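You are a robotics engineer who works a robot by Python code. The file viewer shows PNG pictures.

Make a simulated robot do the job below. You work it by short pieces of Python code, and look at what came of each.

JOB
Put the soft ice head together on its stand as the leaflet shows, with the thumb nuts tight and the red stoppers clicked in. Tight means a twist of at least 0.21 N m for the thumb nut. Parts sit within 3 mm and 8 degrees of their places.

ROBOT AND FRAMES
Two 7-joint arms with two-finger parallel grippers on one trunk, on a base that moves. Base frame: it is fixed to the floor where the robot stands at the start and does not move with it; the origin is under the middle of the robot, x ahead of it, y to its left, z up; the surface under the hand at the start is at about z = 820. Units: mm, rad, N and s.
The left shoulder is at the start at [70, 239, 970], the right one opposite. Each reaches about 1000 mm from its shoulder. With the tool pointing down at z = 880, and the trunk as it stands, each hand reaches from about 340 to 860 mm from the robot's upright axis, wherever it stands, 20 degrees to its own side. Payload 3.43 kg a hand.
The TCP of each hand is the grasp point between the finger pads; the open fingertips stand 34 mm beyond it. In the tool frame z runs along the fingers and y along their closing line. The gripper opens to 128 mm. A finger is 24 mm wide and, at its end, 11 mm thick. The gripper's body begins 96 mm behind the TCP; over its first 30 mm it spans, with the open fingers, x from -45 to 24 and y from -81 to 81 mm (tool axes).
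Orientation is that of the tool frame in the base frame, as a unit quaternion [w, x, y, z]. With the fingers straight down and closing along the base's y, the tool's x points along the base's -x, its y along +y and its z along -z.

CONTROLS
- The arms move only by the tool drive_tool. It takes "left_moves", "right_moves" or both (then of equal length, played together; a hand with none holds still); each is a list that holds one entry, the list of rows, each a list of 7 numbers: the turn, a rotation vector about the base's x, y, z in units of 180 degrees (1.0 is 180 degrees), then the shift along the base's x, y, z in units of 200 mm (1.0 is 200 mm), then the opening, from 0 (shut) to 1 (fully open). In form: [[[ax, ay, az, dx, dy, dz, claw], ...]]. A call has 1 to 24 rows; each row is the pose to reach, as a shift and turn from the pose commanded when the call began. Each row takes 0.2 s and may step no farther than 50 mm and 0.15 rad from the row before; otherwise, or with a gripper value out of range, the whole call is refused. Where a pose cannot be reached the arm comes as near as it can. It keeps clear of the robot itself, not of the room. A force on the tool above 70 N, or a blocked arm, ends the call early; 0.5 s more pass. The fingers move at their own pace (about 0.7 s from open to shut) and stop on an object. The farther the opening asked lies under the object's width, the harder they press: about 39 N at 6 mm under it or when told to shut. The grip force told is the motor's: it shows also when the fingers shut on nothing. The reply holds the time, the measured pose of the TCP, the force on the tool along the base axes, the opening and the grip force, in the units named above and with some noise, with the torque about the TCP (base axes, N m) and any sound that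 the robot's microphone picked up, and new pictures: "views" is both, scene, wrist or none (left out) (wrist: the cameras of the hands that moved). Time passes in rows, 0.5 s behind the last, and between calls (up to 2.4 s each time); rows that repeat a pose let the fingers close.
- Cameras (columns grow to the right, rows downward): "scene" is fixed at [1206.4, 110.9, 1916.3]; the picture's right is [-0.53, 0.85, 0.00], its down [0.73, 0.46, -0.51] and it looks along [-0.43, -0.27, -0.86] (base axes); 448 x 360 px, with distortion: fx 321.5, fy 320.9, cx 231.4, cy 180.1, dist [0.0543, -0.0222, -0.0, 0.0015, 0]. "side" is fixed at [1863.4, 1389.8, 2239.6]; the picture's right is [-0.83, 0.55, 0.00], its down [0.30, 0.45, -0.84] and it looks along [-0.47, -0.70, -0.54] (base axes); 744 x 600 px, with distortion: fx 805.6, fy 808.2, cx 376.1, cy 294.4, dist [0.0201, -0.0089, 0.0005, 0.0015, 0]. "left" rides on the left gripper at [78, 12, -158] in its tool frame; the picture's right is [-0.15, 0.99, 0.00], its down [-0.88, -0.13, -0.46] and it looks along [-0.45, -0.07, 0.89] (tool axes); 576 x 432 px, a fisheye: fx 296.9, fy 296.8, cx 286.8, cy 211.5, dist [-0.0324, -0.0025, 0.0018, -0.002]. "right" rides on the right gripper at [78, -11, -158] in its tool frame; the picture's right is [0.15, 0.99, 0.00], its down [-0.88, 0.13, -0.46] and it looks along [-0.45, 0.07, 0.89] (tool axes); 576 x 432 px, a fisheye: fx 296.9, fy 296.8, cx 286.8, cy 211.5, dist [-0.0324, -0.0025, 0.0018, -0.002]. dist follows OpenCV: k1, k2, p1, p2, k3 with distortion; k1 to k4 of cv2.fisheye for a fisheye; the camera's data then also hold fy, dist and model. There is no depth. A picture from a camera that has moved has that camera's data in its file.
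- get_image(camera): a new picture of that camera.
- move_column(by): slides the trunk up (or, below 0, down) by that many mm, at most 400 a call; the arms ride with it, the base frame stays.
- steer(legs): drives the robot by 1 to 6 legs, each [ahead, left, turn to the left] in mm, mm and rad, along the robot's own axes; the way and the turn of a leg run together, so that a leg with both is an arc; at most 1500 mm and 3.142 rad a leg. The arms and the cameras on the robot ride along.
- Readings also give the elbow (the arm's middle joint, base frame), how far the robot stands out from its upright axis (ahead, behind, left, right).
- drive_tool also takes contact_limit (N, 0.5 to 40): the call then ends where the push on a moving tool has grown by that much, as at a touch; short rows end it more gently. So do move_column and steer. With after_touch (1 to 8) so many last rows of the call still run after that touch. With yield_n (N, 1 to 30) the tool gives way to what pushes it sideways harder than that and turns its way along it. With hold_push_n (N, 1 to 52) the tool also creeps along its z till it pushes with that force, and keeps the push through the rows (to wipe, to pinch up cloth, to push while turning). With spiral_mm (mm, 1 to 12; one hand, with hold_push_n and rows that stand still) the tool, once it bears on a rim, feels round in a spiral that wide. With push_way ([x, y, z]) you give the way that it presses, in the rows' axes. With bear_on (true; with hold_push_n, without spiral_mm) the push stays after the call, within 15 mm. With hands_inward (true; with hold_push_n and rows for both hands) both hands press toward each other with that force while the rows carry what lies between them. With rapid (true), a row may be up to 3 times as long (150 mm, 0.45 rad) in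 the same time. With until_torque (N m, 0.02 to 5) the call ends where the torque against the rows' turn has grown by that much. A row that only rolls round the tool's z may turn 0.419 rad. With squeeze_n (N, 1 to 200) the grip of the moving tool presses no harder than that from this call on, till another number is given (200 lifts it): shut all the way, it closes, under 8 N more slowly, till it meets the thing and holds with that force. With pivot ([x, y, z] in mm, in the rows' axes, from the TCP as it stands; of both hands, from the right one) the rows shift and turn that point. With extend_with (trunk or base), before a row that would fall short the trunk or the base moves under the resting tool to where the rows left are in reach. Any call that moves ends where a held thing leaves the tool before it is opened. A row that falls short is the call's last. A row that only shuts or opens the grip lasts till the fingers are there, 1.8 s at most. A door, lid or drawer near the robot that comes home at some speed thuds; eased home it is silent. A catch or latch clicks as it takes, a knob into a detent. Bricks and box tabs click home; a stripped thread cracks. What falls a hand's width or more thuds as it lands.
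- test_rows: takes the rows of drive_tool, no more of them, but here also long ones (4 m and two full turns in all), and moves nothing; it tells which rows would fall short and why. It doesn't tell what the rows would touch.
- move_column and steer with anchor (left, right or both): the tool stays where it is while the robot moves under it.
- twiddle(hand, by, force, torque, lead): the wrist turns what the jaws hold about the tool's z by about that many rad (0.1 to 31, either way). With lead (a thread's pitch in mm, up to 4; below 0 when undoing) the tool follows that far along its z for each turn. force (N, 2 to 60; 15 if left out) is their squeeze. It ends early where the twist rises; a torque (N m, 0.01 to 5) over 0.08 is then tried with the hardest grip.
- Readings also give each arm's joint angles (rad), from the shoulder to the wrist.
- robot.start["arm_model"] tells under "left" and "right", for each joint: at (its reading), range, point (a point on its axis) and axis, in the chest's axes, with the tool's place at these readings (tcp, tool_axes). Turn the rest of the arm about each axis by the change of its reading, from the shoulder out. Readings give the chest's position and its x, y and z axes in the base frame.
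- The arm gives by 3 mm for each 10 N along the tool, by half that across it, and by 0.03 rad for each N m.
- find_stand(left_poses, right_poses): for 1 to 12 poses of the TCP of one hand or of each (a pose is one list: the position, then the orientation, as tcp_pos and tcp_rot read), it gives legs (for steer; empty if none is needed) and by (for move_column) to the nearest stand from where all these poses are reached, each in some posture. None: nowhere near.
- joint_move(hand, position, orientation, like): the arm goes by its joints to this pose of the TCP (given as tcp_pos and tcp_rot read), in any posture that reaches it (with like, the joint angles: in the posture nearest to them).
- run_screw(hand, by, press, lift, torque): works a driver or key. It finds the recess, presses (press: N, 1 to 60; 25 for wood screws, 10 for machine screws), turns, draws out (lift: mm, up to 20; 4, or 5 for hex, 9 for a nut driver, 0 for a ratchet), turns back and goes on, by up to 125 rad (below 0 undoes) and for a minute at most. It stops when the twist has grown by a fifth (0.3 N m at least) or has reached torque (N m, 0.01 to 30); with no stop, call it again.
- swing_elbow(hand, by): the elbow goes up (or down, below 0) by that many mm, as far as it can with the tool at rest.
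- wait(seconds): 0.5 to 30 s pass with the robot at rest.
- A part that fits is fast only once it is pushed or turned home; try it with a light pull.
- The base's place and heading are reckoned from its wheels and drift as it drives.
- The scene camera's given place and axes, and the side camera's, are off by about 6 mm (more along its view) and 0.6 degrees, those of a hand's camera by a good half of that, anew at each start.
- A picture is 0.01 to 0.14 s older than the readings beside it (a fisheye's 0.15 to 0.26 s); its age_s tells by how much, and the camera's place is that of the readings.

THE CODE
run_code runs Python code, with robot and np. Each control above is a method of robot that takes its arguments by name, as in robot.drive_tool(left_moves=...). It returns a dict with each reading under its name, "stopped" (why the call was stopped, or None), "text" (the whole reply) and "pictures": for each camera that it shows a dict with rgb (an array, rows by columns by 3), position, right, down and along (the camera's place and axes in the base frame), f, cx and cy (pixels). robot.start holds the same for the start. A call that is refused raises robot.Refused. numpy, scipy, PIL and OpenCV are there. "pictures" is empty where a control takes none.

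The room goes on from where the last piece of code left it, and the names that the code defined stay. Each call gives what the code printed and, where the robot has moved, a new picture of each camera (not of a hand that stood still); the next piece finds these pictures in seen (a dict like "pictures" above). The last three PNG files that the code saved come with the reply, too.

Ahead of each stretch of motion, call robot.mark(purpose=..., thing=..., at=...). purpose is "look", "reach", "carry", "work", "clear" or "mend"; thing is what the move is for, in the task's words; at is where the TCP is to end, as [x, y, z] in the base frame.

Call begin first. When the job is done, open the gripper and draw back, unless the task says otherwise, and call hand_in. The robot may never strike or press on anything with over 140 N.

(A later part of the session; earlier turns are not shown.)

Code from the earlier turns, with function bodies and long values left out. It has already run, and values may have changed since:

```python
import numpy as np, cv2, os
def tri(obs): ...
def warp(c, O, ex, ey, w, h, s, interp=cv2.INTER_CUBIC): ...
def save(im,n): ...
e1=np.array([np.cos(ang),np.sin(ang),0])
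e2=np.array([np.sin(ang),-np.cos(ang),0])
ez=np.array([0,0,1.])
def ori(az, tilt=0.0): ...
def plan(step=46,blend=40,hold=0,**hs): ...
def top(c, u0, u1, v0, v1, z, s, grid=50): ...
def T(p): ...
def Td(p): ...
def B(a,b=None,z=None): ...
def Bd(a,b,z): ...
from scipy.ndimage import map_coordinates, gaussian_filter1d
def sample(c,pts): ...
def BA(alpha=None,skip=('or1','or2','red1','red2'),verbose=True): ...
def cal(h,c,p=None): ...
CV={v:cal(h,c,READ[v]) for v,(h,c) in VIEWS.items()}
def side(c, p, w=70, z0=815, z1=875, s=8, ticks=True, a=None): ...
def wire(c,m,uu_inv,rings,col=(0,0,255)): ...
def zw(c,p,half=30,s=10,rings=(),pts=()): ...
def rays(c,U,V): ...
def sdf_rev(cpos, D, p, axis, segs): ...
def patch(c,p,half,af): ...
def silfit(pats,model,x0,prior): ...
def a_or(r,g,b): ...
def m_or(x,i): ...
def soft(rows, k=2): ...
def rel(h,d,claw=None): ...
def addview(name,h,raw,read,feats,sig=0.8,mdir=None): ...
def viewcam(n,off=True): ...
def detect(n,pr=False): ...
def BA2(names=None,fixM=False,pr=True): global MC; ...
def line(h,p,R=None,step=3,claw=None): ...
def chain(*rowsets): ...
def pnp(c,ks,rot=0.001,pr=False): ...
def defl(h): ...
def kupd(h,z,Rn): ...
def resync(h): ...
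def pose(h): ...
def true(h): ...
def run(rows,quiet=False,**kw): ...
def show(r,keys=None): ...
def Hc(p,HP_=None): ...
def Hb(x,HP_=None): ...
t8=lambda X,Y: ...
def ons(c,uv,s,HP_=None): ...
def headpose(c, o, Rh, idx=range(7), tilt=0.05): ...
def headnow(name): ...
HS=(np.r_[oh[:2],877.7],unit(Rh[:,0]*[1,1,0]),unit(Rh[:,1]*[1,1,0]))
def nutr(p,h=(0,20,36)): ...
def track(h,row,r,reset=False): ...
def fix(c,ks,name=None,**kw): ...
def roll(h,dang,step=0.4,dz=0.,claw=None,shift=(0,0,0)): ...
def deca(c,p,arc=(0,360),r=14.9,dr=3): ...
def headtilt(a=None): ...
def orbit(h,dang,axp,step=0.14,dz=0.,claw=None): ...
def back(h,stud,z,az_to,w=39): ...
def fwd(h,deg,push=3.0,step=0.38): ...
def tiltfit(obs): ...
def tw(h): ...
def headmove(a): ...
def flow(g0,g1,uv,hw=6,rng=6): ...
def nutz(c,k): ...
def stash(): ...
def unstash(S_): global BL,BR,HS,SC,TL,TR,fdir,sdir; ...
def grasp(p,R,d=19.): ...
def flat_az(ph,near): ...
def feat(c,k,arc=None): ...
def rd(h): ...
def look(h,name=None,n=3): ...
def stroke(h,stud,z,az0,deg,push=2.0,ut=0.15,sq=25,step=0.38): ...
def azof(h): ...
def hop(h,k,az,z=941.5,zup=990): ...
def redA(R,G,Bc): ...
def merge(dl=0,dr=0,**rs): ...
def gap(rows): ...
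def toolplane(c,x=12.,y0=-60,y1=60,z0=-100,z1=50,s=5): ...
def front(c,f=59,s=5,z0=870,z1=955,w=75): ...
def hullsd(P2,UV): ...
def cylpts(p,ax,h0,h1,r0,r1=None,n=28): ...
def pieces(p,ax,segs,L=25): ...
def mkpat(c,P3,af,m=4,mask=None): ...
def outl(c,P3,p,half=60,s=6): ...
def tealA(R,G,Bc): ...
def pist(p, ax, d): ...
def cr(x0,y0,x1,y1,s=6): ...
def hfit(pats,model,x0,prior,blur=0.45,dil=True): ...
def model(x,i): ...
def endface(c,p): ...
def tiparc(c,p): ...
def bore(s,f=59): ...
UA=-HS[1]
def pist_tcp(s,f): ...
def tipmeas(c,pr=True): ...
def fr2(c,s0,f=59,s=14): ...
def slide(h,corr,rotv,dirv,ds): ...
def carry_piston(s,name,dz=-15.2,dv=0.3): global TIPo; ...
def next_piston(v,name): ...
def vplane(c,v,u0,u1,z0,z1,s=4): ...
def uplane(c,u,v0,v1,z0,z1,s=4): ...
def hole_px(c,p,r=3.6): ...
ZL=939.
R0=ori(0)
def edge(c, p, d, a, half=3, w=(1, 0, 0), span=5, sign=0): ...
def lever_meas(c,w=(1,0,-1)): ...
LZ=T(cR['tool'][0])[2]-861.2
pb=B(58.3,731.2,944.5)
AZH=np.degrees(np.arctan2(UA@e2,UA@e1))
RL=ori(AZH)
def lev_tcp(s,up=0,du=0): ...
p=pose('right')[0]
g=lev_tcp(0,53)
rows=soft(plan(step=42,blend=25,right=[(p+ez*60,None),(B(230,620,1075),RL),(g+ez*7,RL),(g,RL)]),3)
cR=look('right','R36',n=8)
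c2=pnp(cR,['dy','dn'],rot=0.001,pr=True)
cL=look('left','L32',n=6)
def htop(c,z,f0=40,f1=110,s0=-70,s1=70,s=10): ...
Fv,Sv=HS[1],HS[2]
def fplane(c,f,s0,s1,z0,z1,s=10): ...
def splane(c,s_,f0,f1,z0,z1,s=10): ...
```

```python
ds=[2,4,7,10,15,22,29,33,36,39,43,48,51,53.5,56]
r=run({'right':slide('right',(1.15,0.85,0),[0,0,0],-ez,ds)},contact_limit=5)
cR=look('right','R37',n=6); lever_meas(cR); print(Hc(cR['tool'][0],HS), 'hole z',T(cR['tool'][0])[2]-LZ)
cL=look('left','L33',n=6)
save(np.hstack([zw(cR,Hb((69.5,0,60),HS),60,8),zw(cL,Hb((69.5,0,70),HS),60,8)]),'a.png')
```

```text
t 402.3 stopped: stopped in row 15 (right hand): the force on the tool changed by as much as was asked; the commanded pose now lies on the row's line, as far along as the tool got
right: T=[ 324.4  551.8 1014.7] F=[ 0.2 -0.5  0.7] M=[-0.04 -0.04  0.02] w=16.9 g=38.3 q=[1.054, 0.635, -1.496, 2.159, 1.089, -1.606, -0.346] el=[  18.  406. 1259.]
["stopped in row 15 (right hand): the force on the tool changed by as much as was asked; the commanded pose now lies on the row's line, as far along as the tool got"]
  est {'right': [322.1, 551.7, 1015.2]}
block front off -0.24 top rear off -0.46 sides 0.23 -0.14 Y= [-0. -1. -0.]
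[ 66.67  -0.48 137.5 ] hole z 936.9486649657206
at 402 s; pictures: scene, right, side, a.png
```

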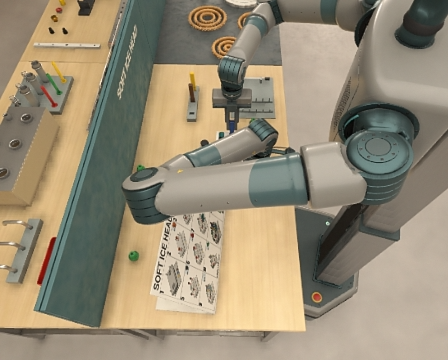

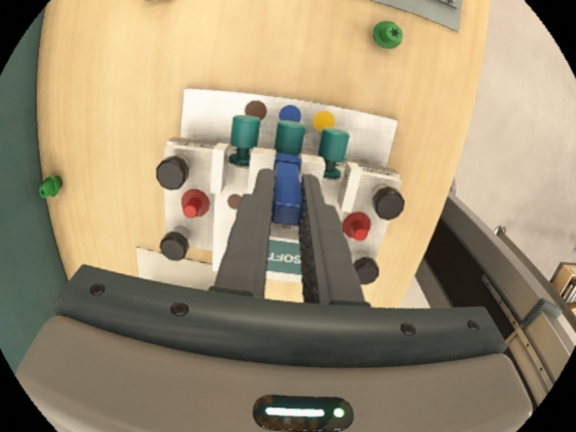

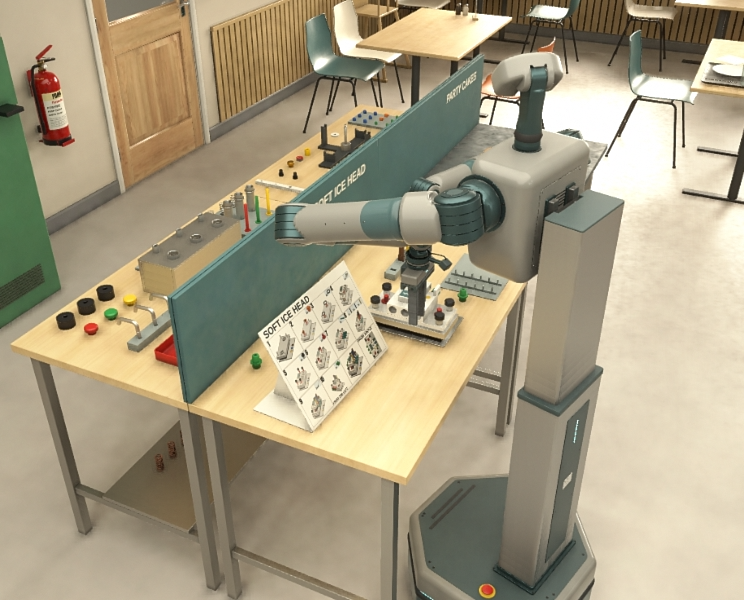

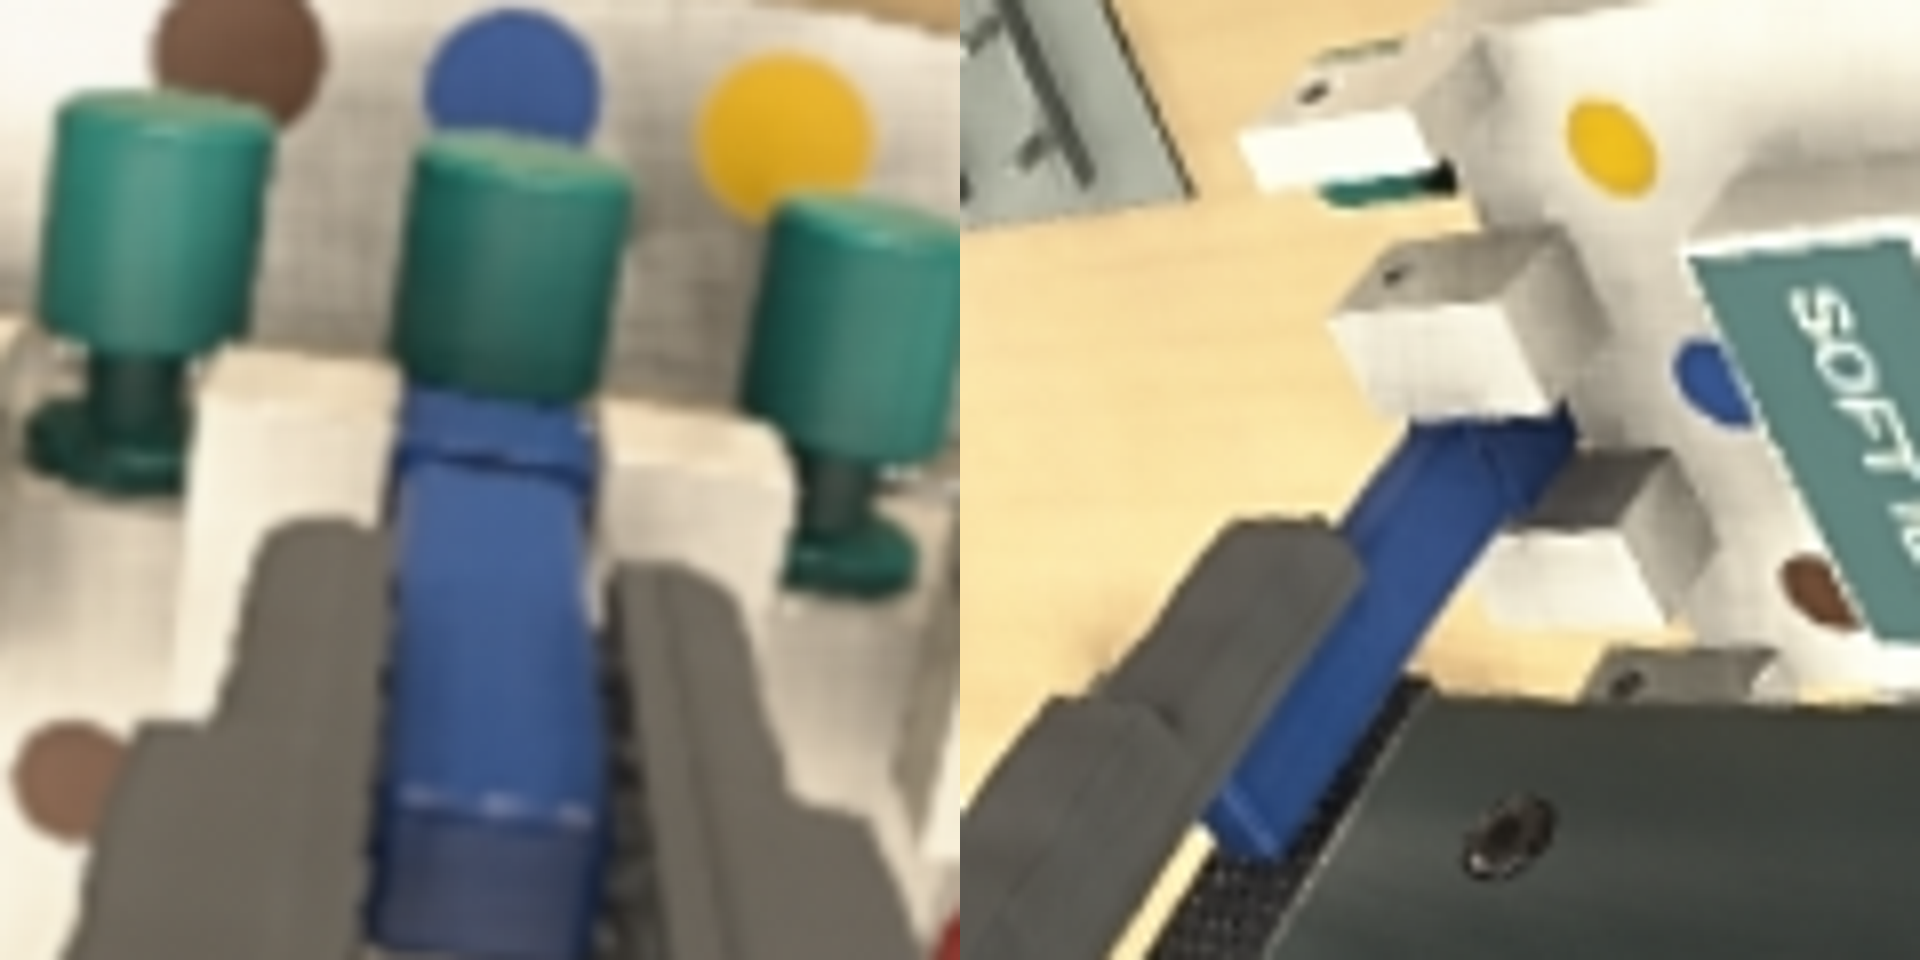

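```python
def headrefs(c,ss=(-40,0,40)):
    lf=[79+edge(c,Hb((79,s_,49.3),HS),Fv,Sv,w=(1,1,1),span=2,half=3.5,sign=-1) for s_ in (-20,20)]
    nk=[(round(75+edge(c,Hb((75,s_,42.3),HS),Fv,Sv,w=(0,1,0),span=2.5,sign=1),2)) for s_ in ss]
    gs=[round(edge(c,Hb((76,s_,69.3),HS),Sv,Fv,w=(1,1,1),span=2,half=2),2) for s_ in (-50.5,-29.5,-10.5,10.5,29.5,50.5)]
    print('lug front',np.round(lf,2),'neck front wall',nk,'gap edges',gs,'tool',Hc(c['tool'][0],HS).round(2))
headrefs(CV['R36']); headrefs(cR,(-40,40))
ims=[splane(CV['R24'],60,40,100,915,960),splane(CV['R34'],-29.5,40,100,915,960),splane(CV['R31'],-50.5,40,100,915,960)]
save(np.hstack(ims),'a.png'); save(htop(cR,927,s0=-40,s1=40,f0=55,f1=100,s=16),'b.png')
```

```text
lug front [78.   78.14] neck front wall [74.06, 74.17, 73.73] gap edges [0.86, 0.42, 0.38, 0.35, 0.49, 0.29] tool [ 69.03  -0.81 191.19]
lug front [77.49 77.36] neck front wall [73.78, 73.28] gap edges [-0.22, -0.28, -0.18, -0.37, -0.11, -0.19] tool [ 66.67  -0.48 137.5 ]
at 402 s; pictures: a.png, b.png
```

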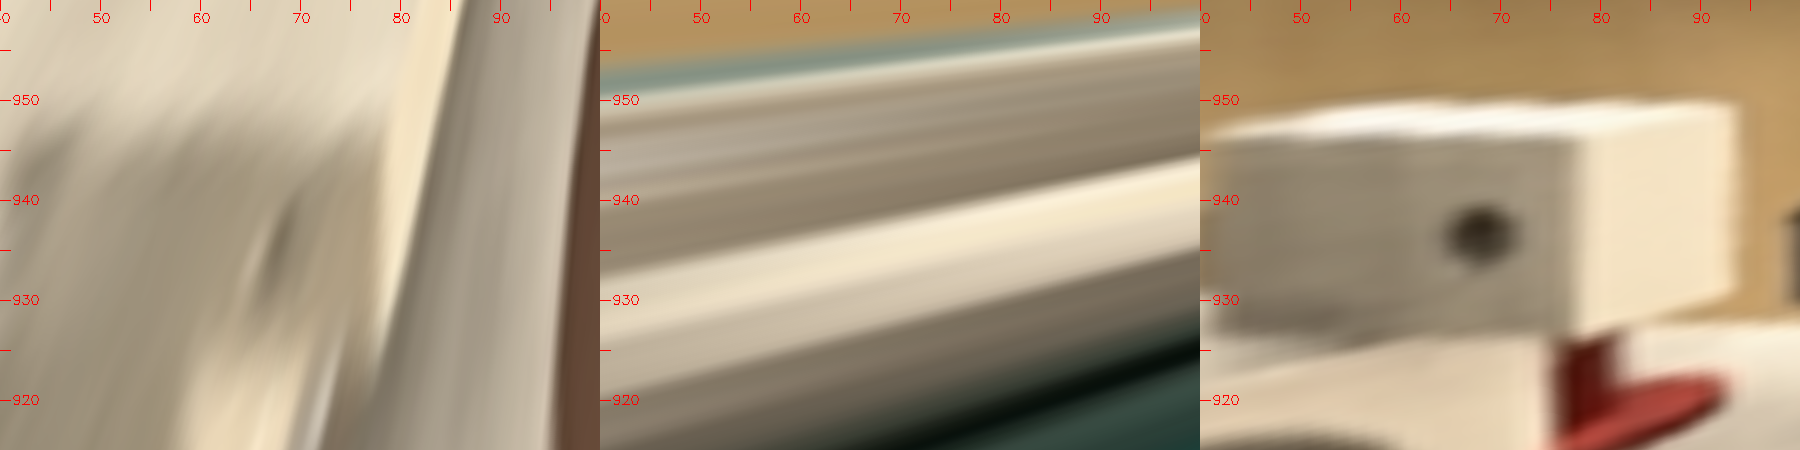

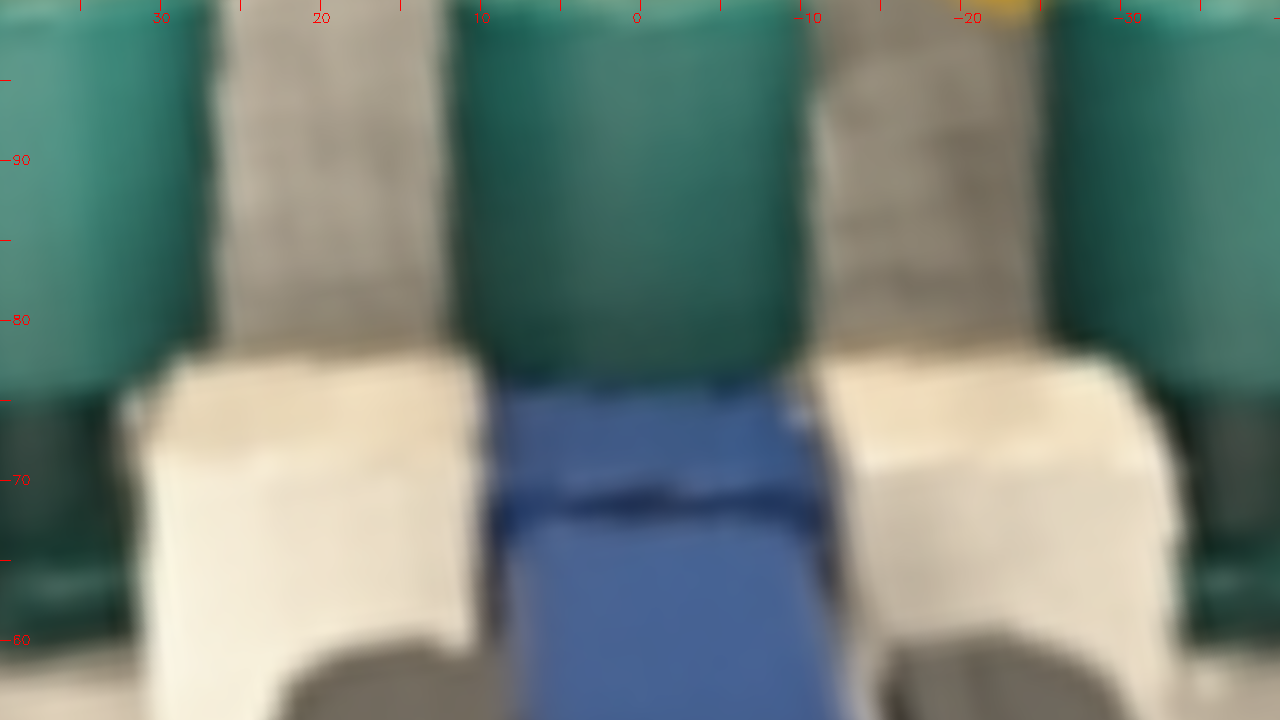

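```python
def next_lever(k,uv):
    g=B(*uv,ZL)
    robot.mark(purpose='clear',thing='lever',at=list(map(float,pose('right')[0]+ez*55)))
    run({'right':[rel('right',(0,0,0),24)]},quiet=True)
    p=pose('right')[0]
    rows=soft(plan(step=44,blend=18,right=[(p+ez*60,None,24),(p+ez*60-e1*60,None,28),(g+ez*66,R0,32),(g,R0,32)]),3)
    rows['right']+=[rows['right'][-1][:6]+[0.]]
    robot.mark(purpose='reach',thing=k+' lever',at=list(map(float,g)))
    return run(rows,squeeze_n=200)
r=next_lever('brown',(58.6,730.7))
cR=look('right','R38',n=6); print(T(cR['tool'][0])); LZ=T(cR['tool'][0])[2]-861.2; lever_meas(cR,w=(0,1,0))
cL=look('left','L34',n=6)
save(np.hstack([zw(cR,B(58,731,900),60,8),zw(cL,Hb((69.5,0,70),HS),60,8)]),'a.png')
save(top(cR,-30,90,700,760,945,8,grid=10),'b.png')
```

```text
t 406.7 stopped: None
right: T=[ 60.9 731.4 936.6] F=[-0.8  0.5  1.3] M=[-0.02 -0.05 -0.01] w=17.0 g=38.9 q=[1.087, 0.654, -1.4, 1.18, 1.262, -1.306, -1.312] el=[  11.  409. 1275.]
  est {'right': [58.6, 731.0, 938.3]}
[ 58.25 731.3  937.68]
block front off 0.03 top rear off -0.03 sides 0.43 -0.71 Y= [-0. -1. -0.]
at 407 s; pictures: scene, right, side, a.png, b.png
```

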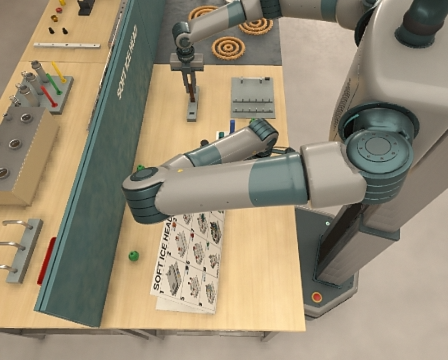

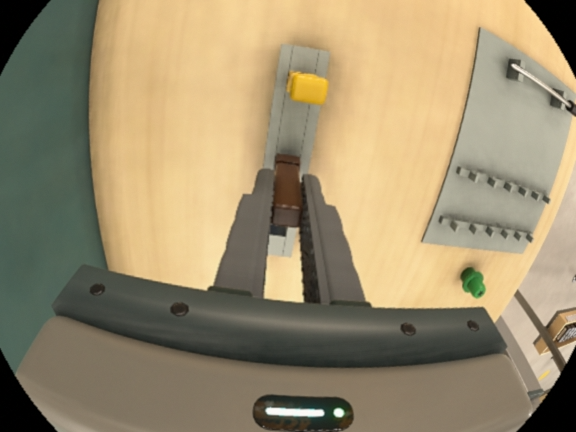

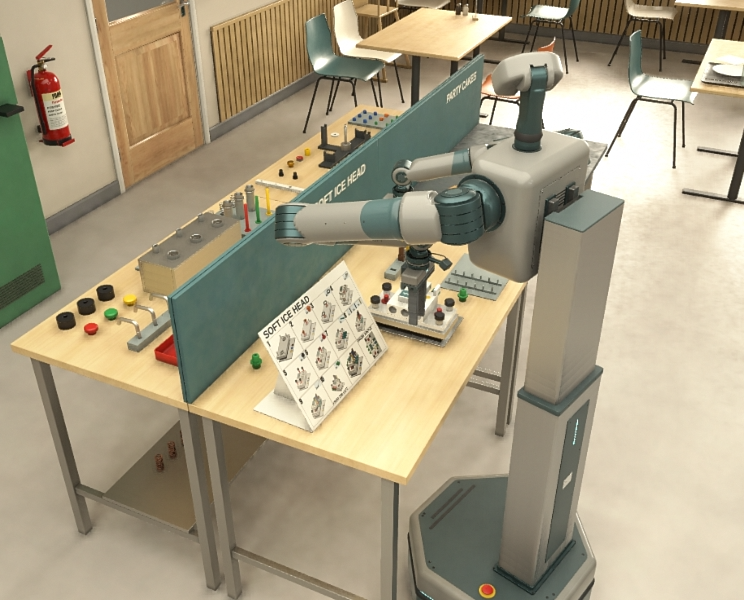

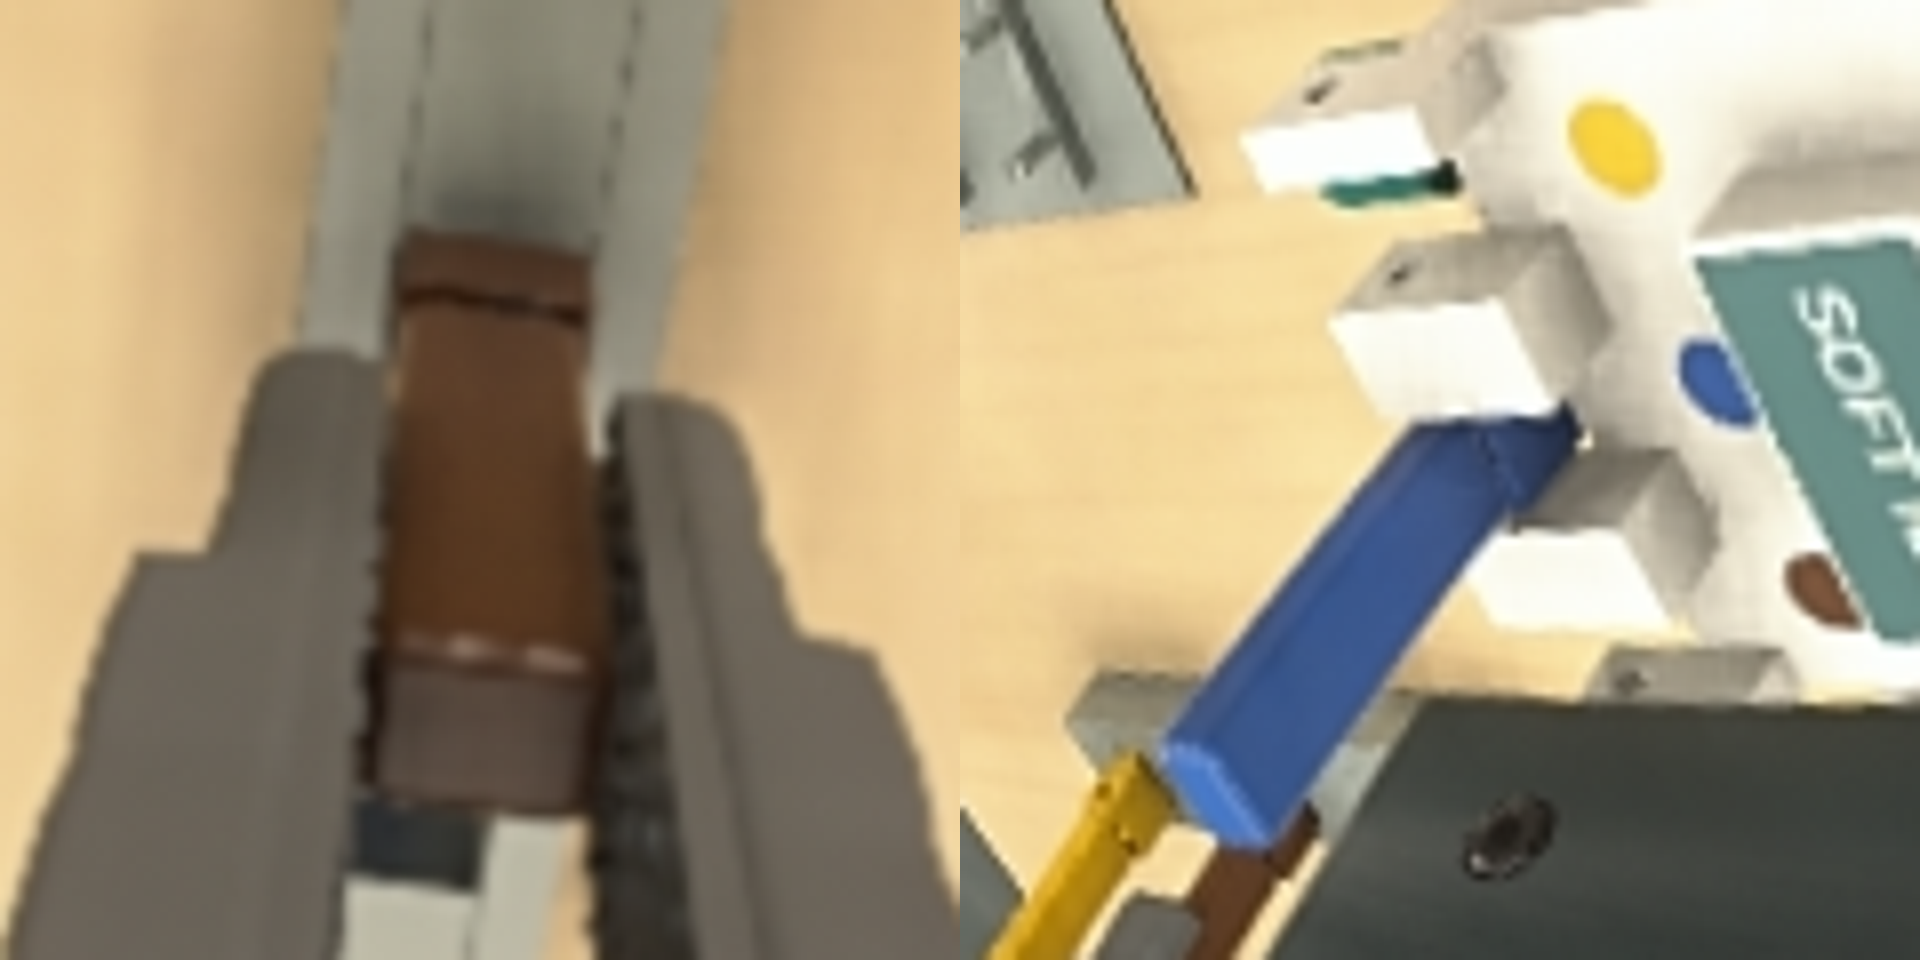

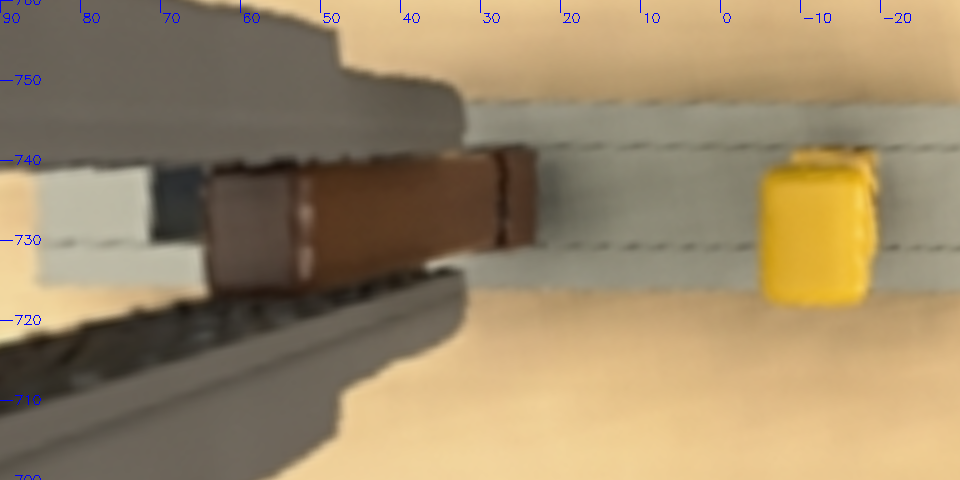

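```python
def carry_lever(k,s,via,w):
    p=pose('right')[0]; g=lev_tcp(s,50,du=-0.6)
    rows=soft(plan(step=42,blend=25,right=[(p+ez*60,None),(B(*via,1072),RL),(g+ez*7,RL),(g,RL)]),3); rows['right']+=[rows['right'][-1]]
    rows['right']=[rel('right',(0,0,12))]+rows['right']
    robot.mark(purpose='carry',thing=k+' lever',at=list(map(float,lev_tcp(s))))
    run(rows)
    c=look('right',n=8); lever_meas(c,w=w); headrefs(c)
    save(htop(c,927,s0=s-40,s1=s+40,f0=45,f1=100,s=14),'a.png'); return c
def lev_tcp(s,up=0,du=0): return Hb((68+0.,s,59+LZ+up),HS)+UA*du
cR=carry_lever('brown',40,(240,625),(0,1,0))
```

```text
t 409.9 stopped: None
right: T=[ 319.9  591.4 1062.9] F=[-0.8 -0.3 -0.1] M=[ 0.05 -0.02 -0.01] w=17.0 g=38.9 q=[1.147, 0.607, -1.429, 2.094, 1.218, -1.646, -0.389] el=[  22.  430. 1287.]
  est {'right': [318.8, 592.0, 1063.3]}
block front off -2.16 top rear off 0.06 sides 0.1 -1.2 Y= [ 0.01 -1.    0.  ]
lug front [78.   77.65] neck front wall [74.59, 77.02, 73.85] gap edges [0.09, -0.26, 0.19, -0.46, -0.83, -0.57] tool [ 70.11  39.3  186.34]
at 410 s; pictures: scene, right, side, a.png
```

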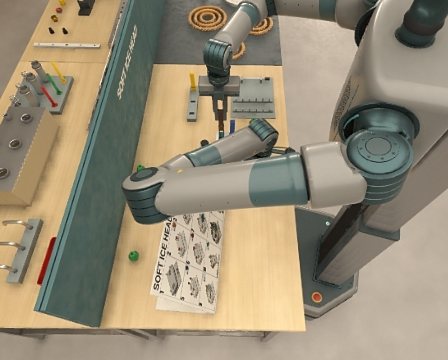

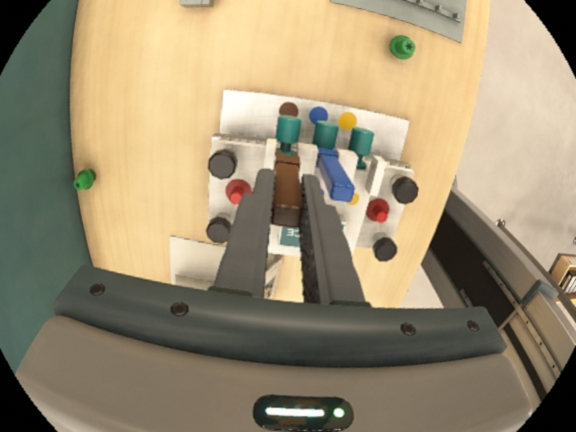

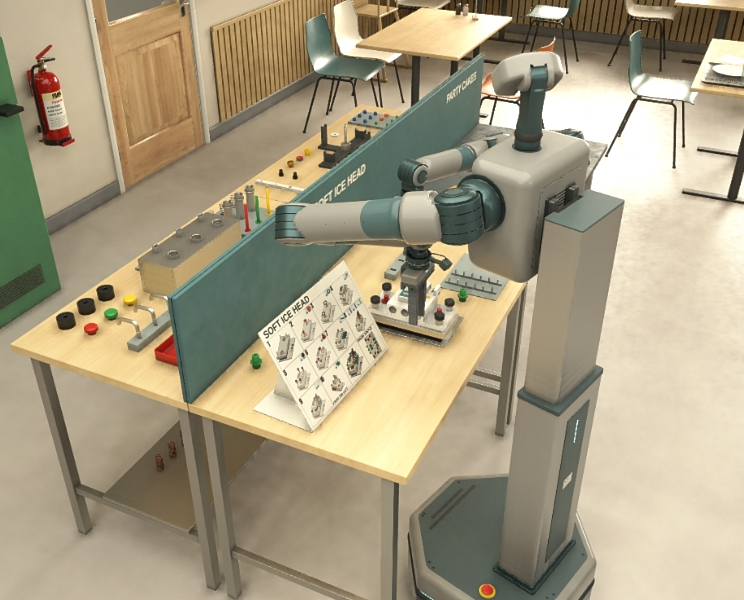

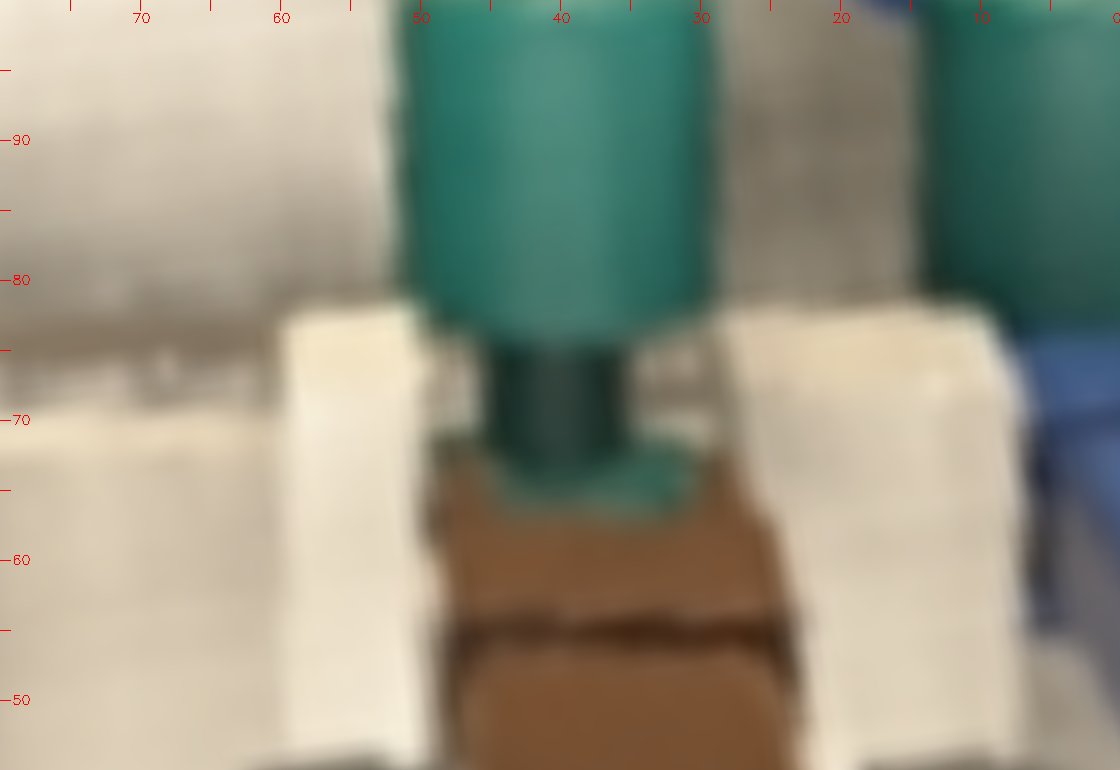

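```python
print(lever_meas(cR,w=(1,-1,0)))
ds=[1,2.5,5,8,13,20,26,30,33,36,40,45,48,50.5,53]
r=run({'right':slide('right',(1.8,0,0),[0,0,0],-ez,ds)},contact_limit=5)
cR=look('right','R39',n=6); lever_meas(cR,w=(1,-1,0)); headrefs(cR,(-40,)); print('hole z',T(cR['tool'][0])[2]-LZ)
save(htop(cR,927,s0=0,s1=80,f0=45,f1=100,s=14),'a.png')
```

```text
block front off 0.15 top rear off -0.16 sides -0.08 -0.06 Y= [ 0.01 -1.    0.  ]
(0.14960618782640978, -0.15524091988801333, -0.06968875510743111)
t 413.9 stopped: stopped in row 15 (right hand): the force on the tool changed by as much as was asked; the commanded pose now lies on the row's line, as far along as the tool got
right: T=[ 322.4  592.6 1011.3] F=[-0.9 -0.5 -0.2] M=[-0.02 -0.05  0.01] w=17.0 g=39.0 q=[1.073, 0.595, -1.475, 2.033, 1.121, -1.583, -0.422] el=[  29.  422. 1260.]
["stopped in row 15 (right hand): the force on the tool changed by as much as was asked; the commanded pose now lies on the row's line, as far along as the tool got"]
  est {'right': [320.1, 592.5, 1011.8]}
block front off -0.11 top rear off 0.07 sides 0.52 0.18 Y= [ 0.01 -1.    0.  ]
lug front [78.82 78.83] neck front wall [75.16] gap edges [0.44, 0.1, 0.06, -0.06, -0.1, -0.37] tool [ 68.08  39.75 134.42]
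hole z 935.6414580950126
at 414 s; pictures: scene, right, side, a.png
```

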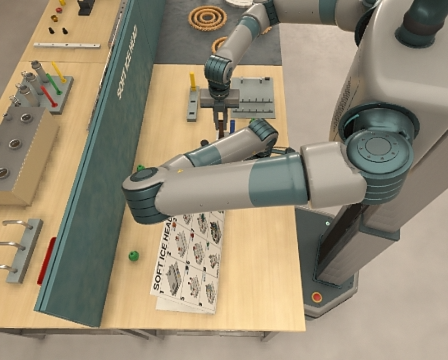

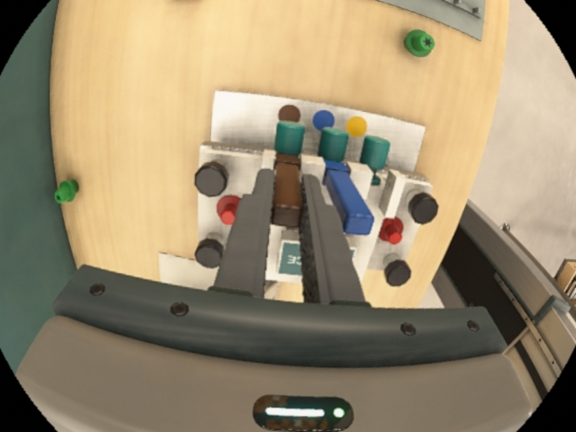

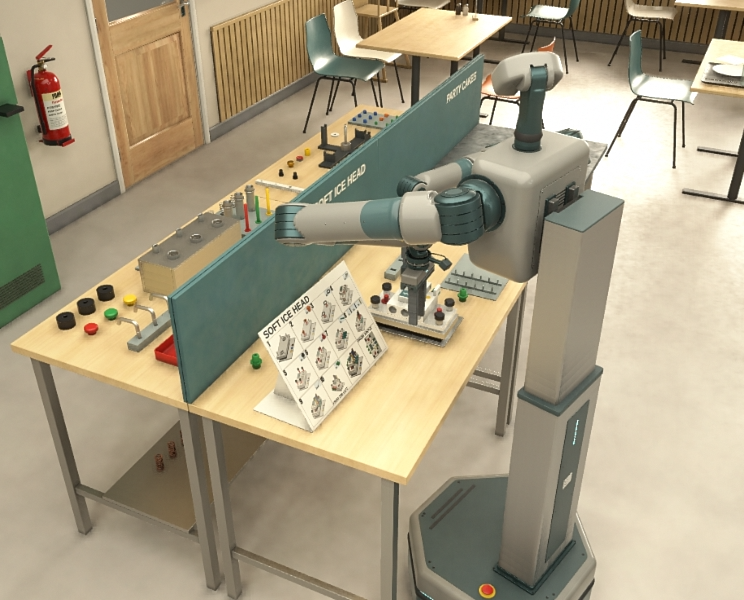

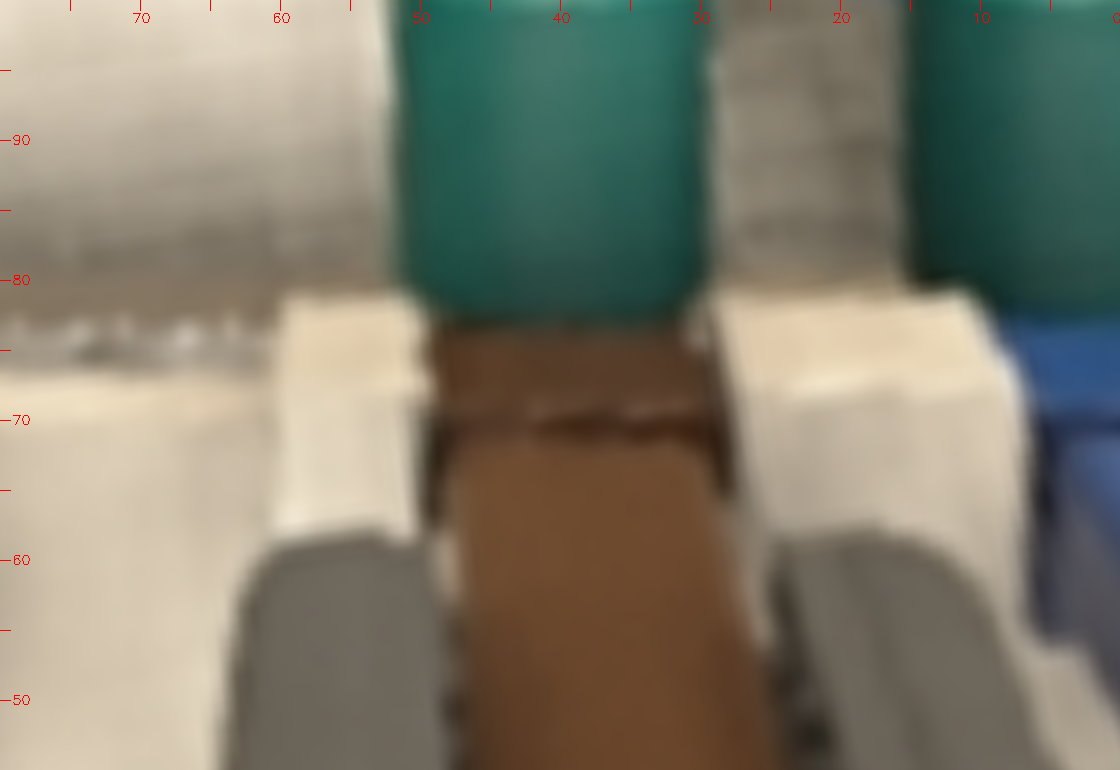

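```python
r=next_lever('yellow',(-11.4,730.2))
cR=look('right','R40',n=6); print(T(cR['tool'][0])); LZ=T(cR['tool'][0])[2]-861.2; lever_meas(cR,w=(1,0,-1))
assert 15<r['right_gripper_width']<19
cR=carry_lever('yellow',-40,(235,530),(1,0,-1))
```

```text
t 418.8 stopped: None
right: T=[-10.8 729.8 939.8] F=[ 0.1 -0.3  0.5] M=[-0.08  0.01  0.01] w=16.7 g=38.6 q=[1.094, 0.677, -1.361, 1.014, 1.307, -1.292, -1.506] el=[   7.  402. 1278.]
  est {'right': [-12.1, 730.0, 939.5]}
[-12.47 729.88 940.69]
block front off -0.2 top rear off -0.04 sides 0.19 -0.39 Y= [ 0. -1. -0.]
t 423.2 stopped: None
right: T=[ 322.3  512.4 1066.6] F=[ 0.2  0.2 -0.4] M=[ 0.01  0.02 -0.01] w=16.7 g=38.9 q=[1.089, 0.674, -1.44, 2.339, 1.175, -1.703, -0.227] el=[   5.  402. 1273.]
  est {'right': [320.0, 512.4, 1066.6]}
block front off -0.31 top rear off -0.27 sides -0.16 -0.3 Y= [ 0. -1.  0.]
lug front [78.83 78.52] neck front wall [74.72, 77.39, 75.7] gap edges [0.66, 0.23, 0.62, 0.17, 0.37, 0.31] tool [ 68.18 -40.02 189.84]
at 423 s; pictures: scene, right, side, a.png
```

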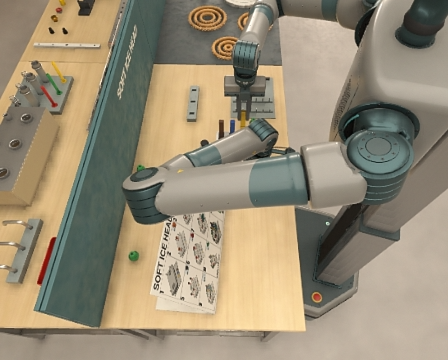

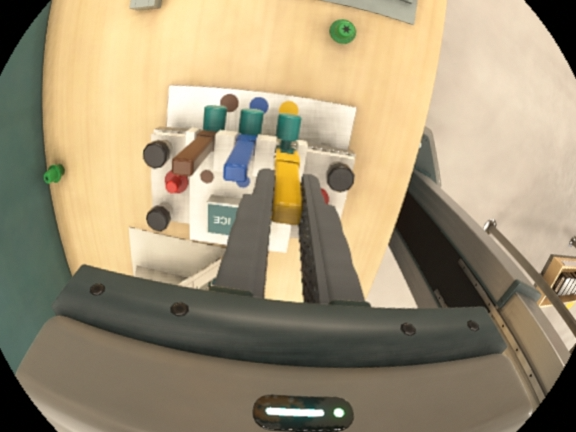

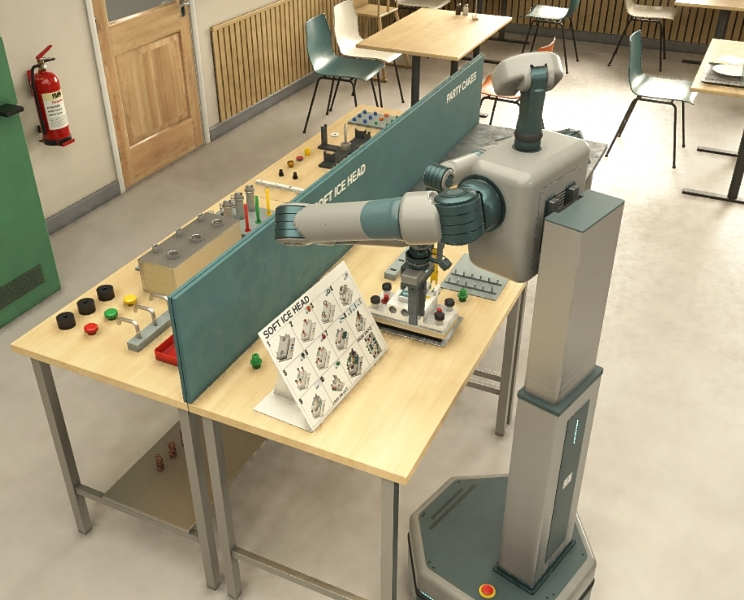

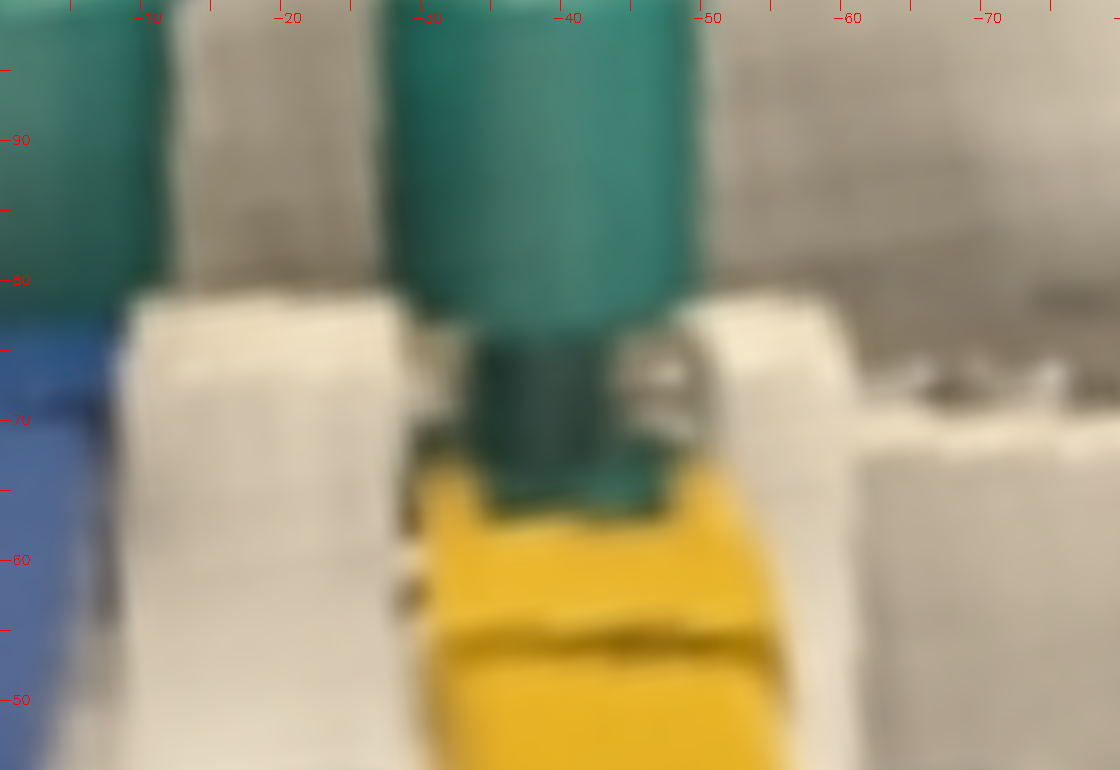

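```python
ds=[2.5,5,8,13,20,26,30,33,36,40,45,48,50.5,53]
r=run({'right':slide('right',(-0.6,0.25,0),[0,0,0],-ez,ds)},contact_limit=5)
cR=look('right','R41',n=6); lever_meas(cR,w=(1,0,-1)); headrefs(cR,(-40,)); print('hole z',T(cR['tool'][0])[2]-LZ)
save(htop(cR,927,s0=-70,s1=70,f0=45,f1=100,s=10),'a.png')
ims=[]
for k in ['R27','R32','R33']:
    ims.append(CV[k]['rgb'][20:210])
save(np.vstack(ims),'b.png')
```

```text
t 426.9 stopped: stopped in row 14 (right hand): the force on the tool changed by as much as was asked; the commanded pose now lies on the row's line, as far along as the tool got
right: T=[ 322.6  514.1 1015.9] F=[-0.2 -2.9  0.1] M=[ 0.2  -0.03 -0.04] w=16.7 g=38.4 q=[1.011, 0.67, -1.494, 2.262, 1.061, -1.639, -0.283] el=[   9.  390. 1246.]
["stopped in row 14 (right hand): the force on the tool changed by as much as was asked; the commanded pose now lies on the row's line, as far along as the tool got"]
  est {'right': [320.3, 514.0, 1016.4]}
block front off -0.32 top rear off -0.21 sides 0.09 -0.13 Y= [ 0.   -1.    0.01]
lug front [78.81 78.52] neck front wall [76.13] gap edges [0.35, 0.93, 0.71, 0.46, 0.65, 0.59] tool [ 68.6  -38.45 138.41]
hole z 936.6257039451183
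at 427 s; pictures: scene, right, side, a.png, b.png
```

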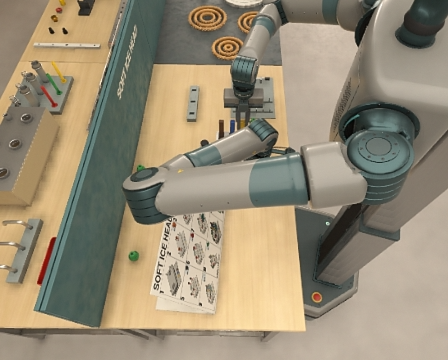

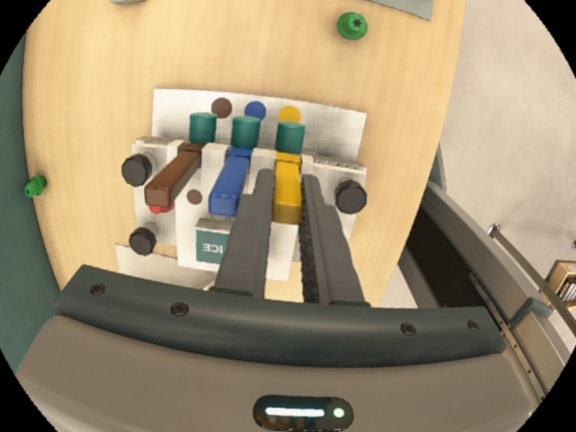

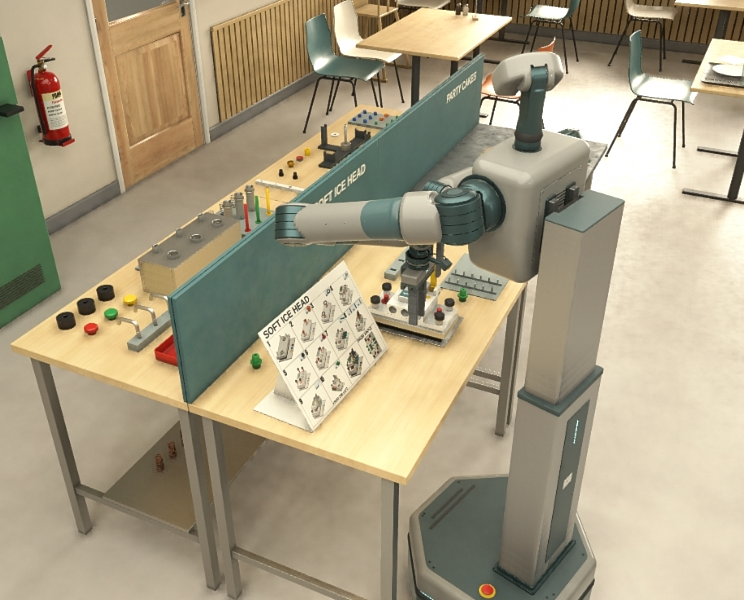

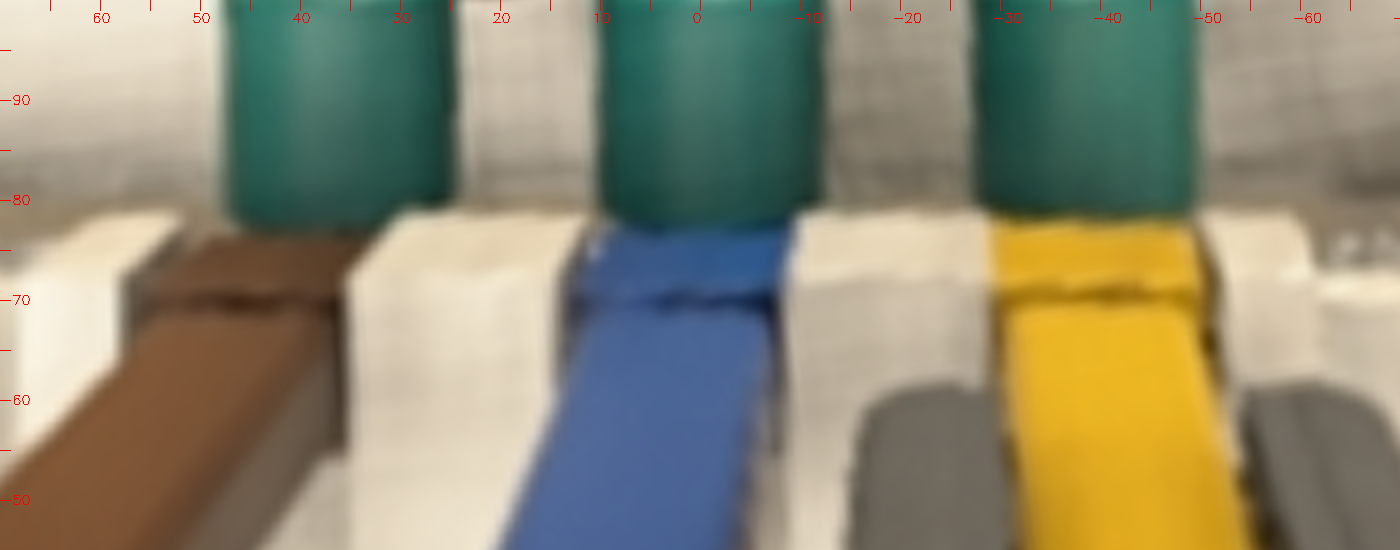

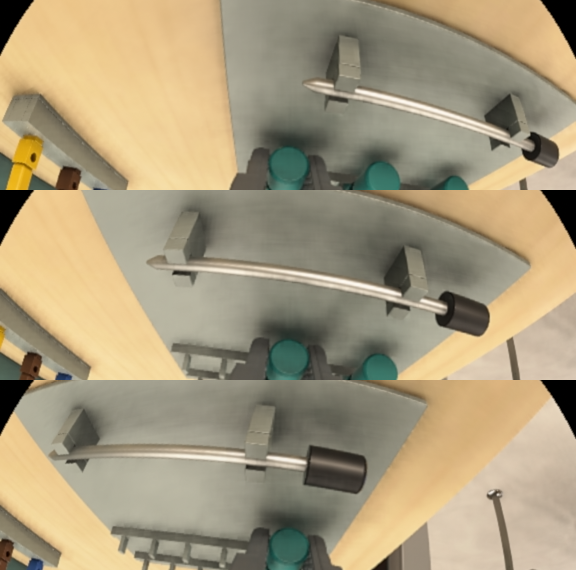

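```python
def darkA(R,G,Bc): return np.clip((125-G)/65,0,1)
ks=['R33','R32','R27','R38']
tipobs=[(CV['R27'],(303,103)),(CV['R32'],(146,92.5)),(CV['R33'],(50,95))]
p,res=tri(tipobs); print('tip',T(p),res)
kobs=[(CV['R27'],(541,170)),(CV['R32'],(463,144)),(CV['R33'],(335,109))]
q,res=tri(kobs); print('knob',T(q),res)
def model(x,i):
    return pieces(B(x[0],x[1],x[2]),e2,[(0,x[3],x[4],x[4])])
x0=[T(q)[0],T(q)[1]-12,T(q)[2],24,8]
pats=[mkpat(CV[k],model(np.array(x0),0),darkA,m=4) for k in ks[:3]]
x,cost=hfit(pats,model,x0,[5,5,5,5,3],dil=False); print(x.round(2),cost); KN=x
save(np.hstack([outl(CV[k],model(x,0),q,45,6) for k in ks[:3]]),'a.png')
save(np.vstack([top(CV[k],-125,-65,360,540,x[2],5,grid=10).transpose(1,0,2)[::-1] for k in ks[:3]]).copy(),'b.png')
save(np.vstack([uplane(CV[k],x[0],360,540,820,870,6) for k in ks[:3]]),'c.png')
```

```text
tip [-89.88 524.93 843.46] [[-0.7, 0.6], [1.3, -0.8], [-0.6, 0.2]]
knob [-90.05 389.4  843.67] [[0.2, 0.5], [-0.5, -0.6], [0.3, 0.1]]
[-90.69 380.28 844.32  20.26   7.73  -0.  ] 0.1939486482858786
at 427 s; pictures: a.png, b.png, c.png
```

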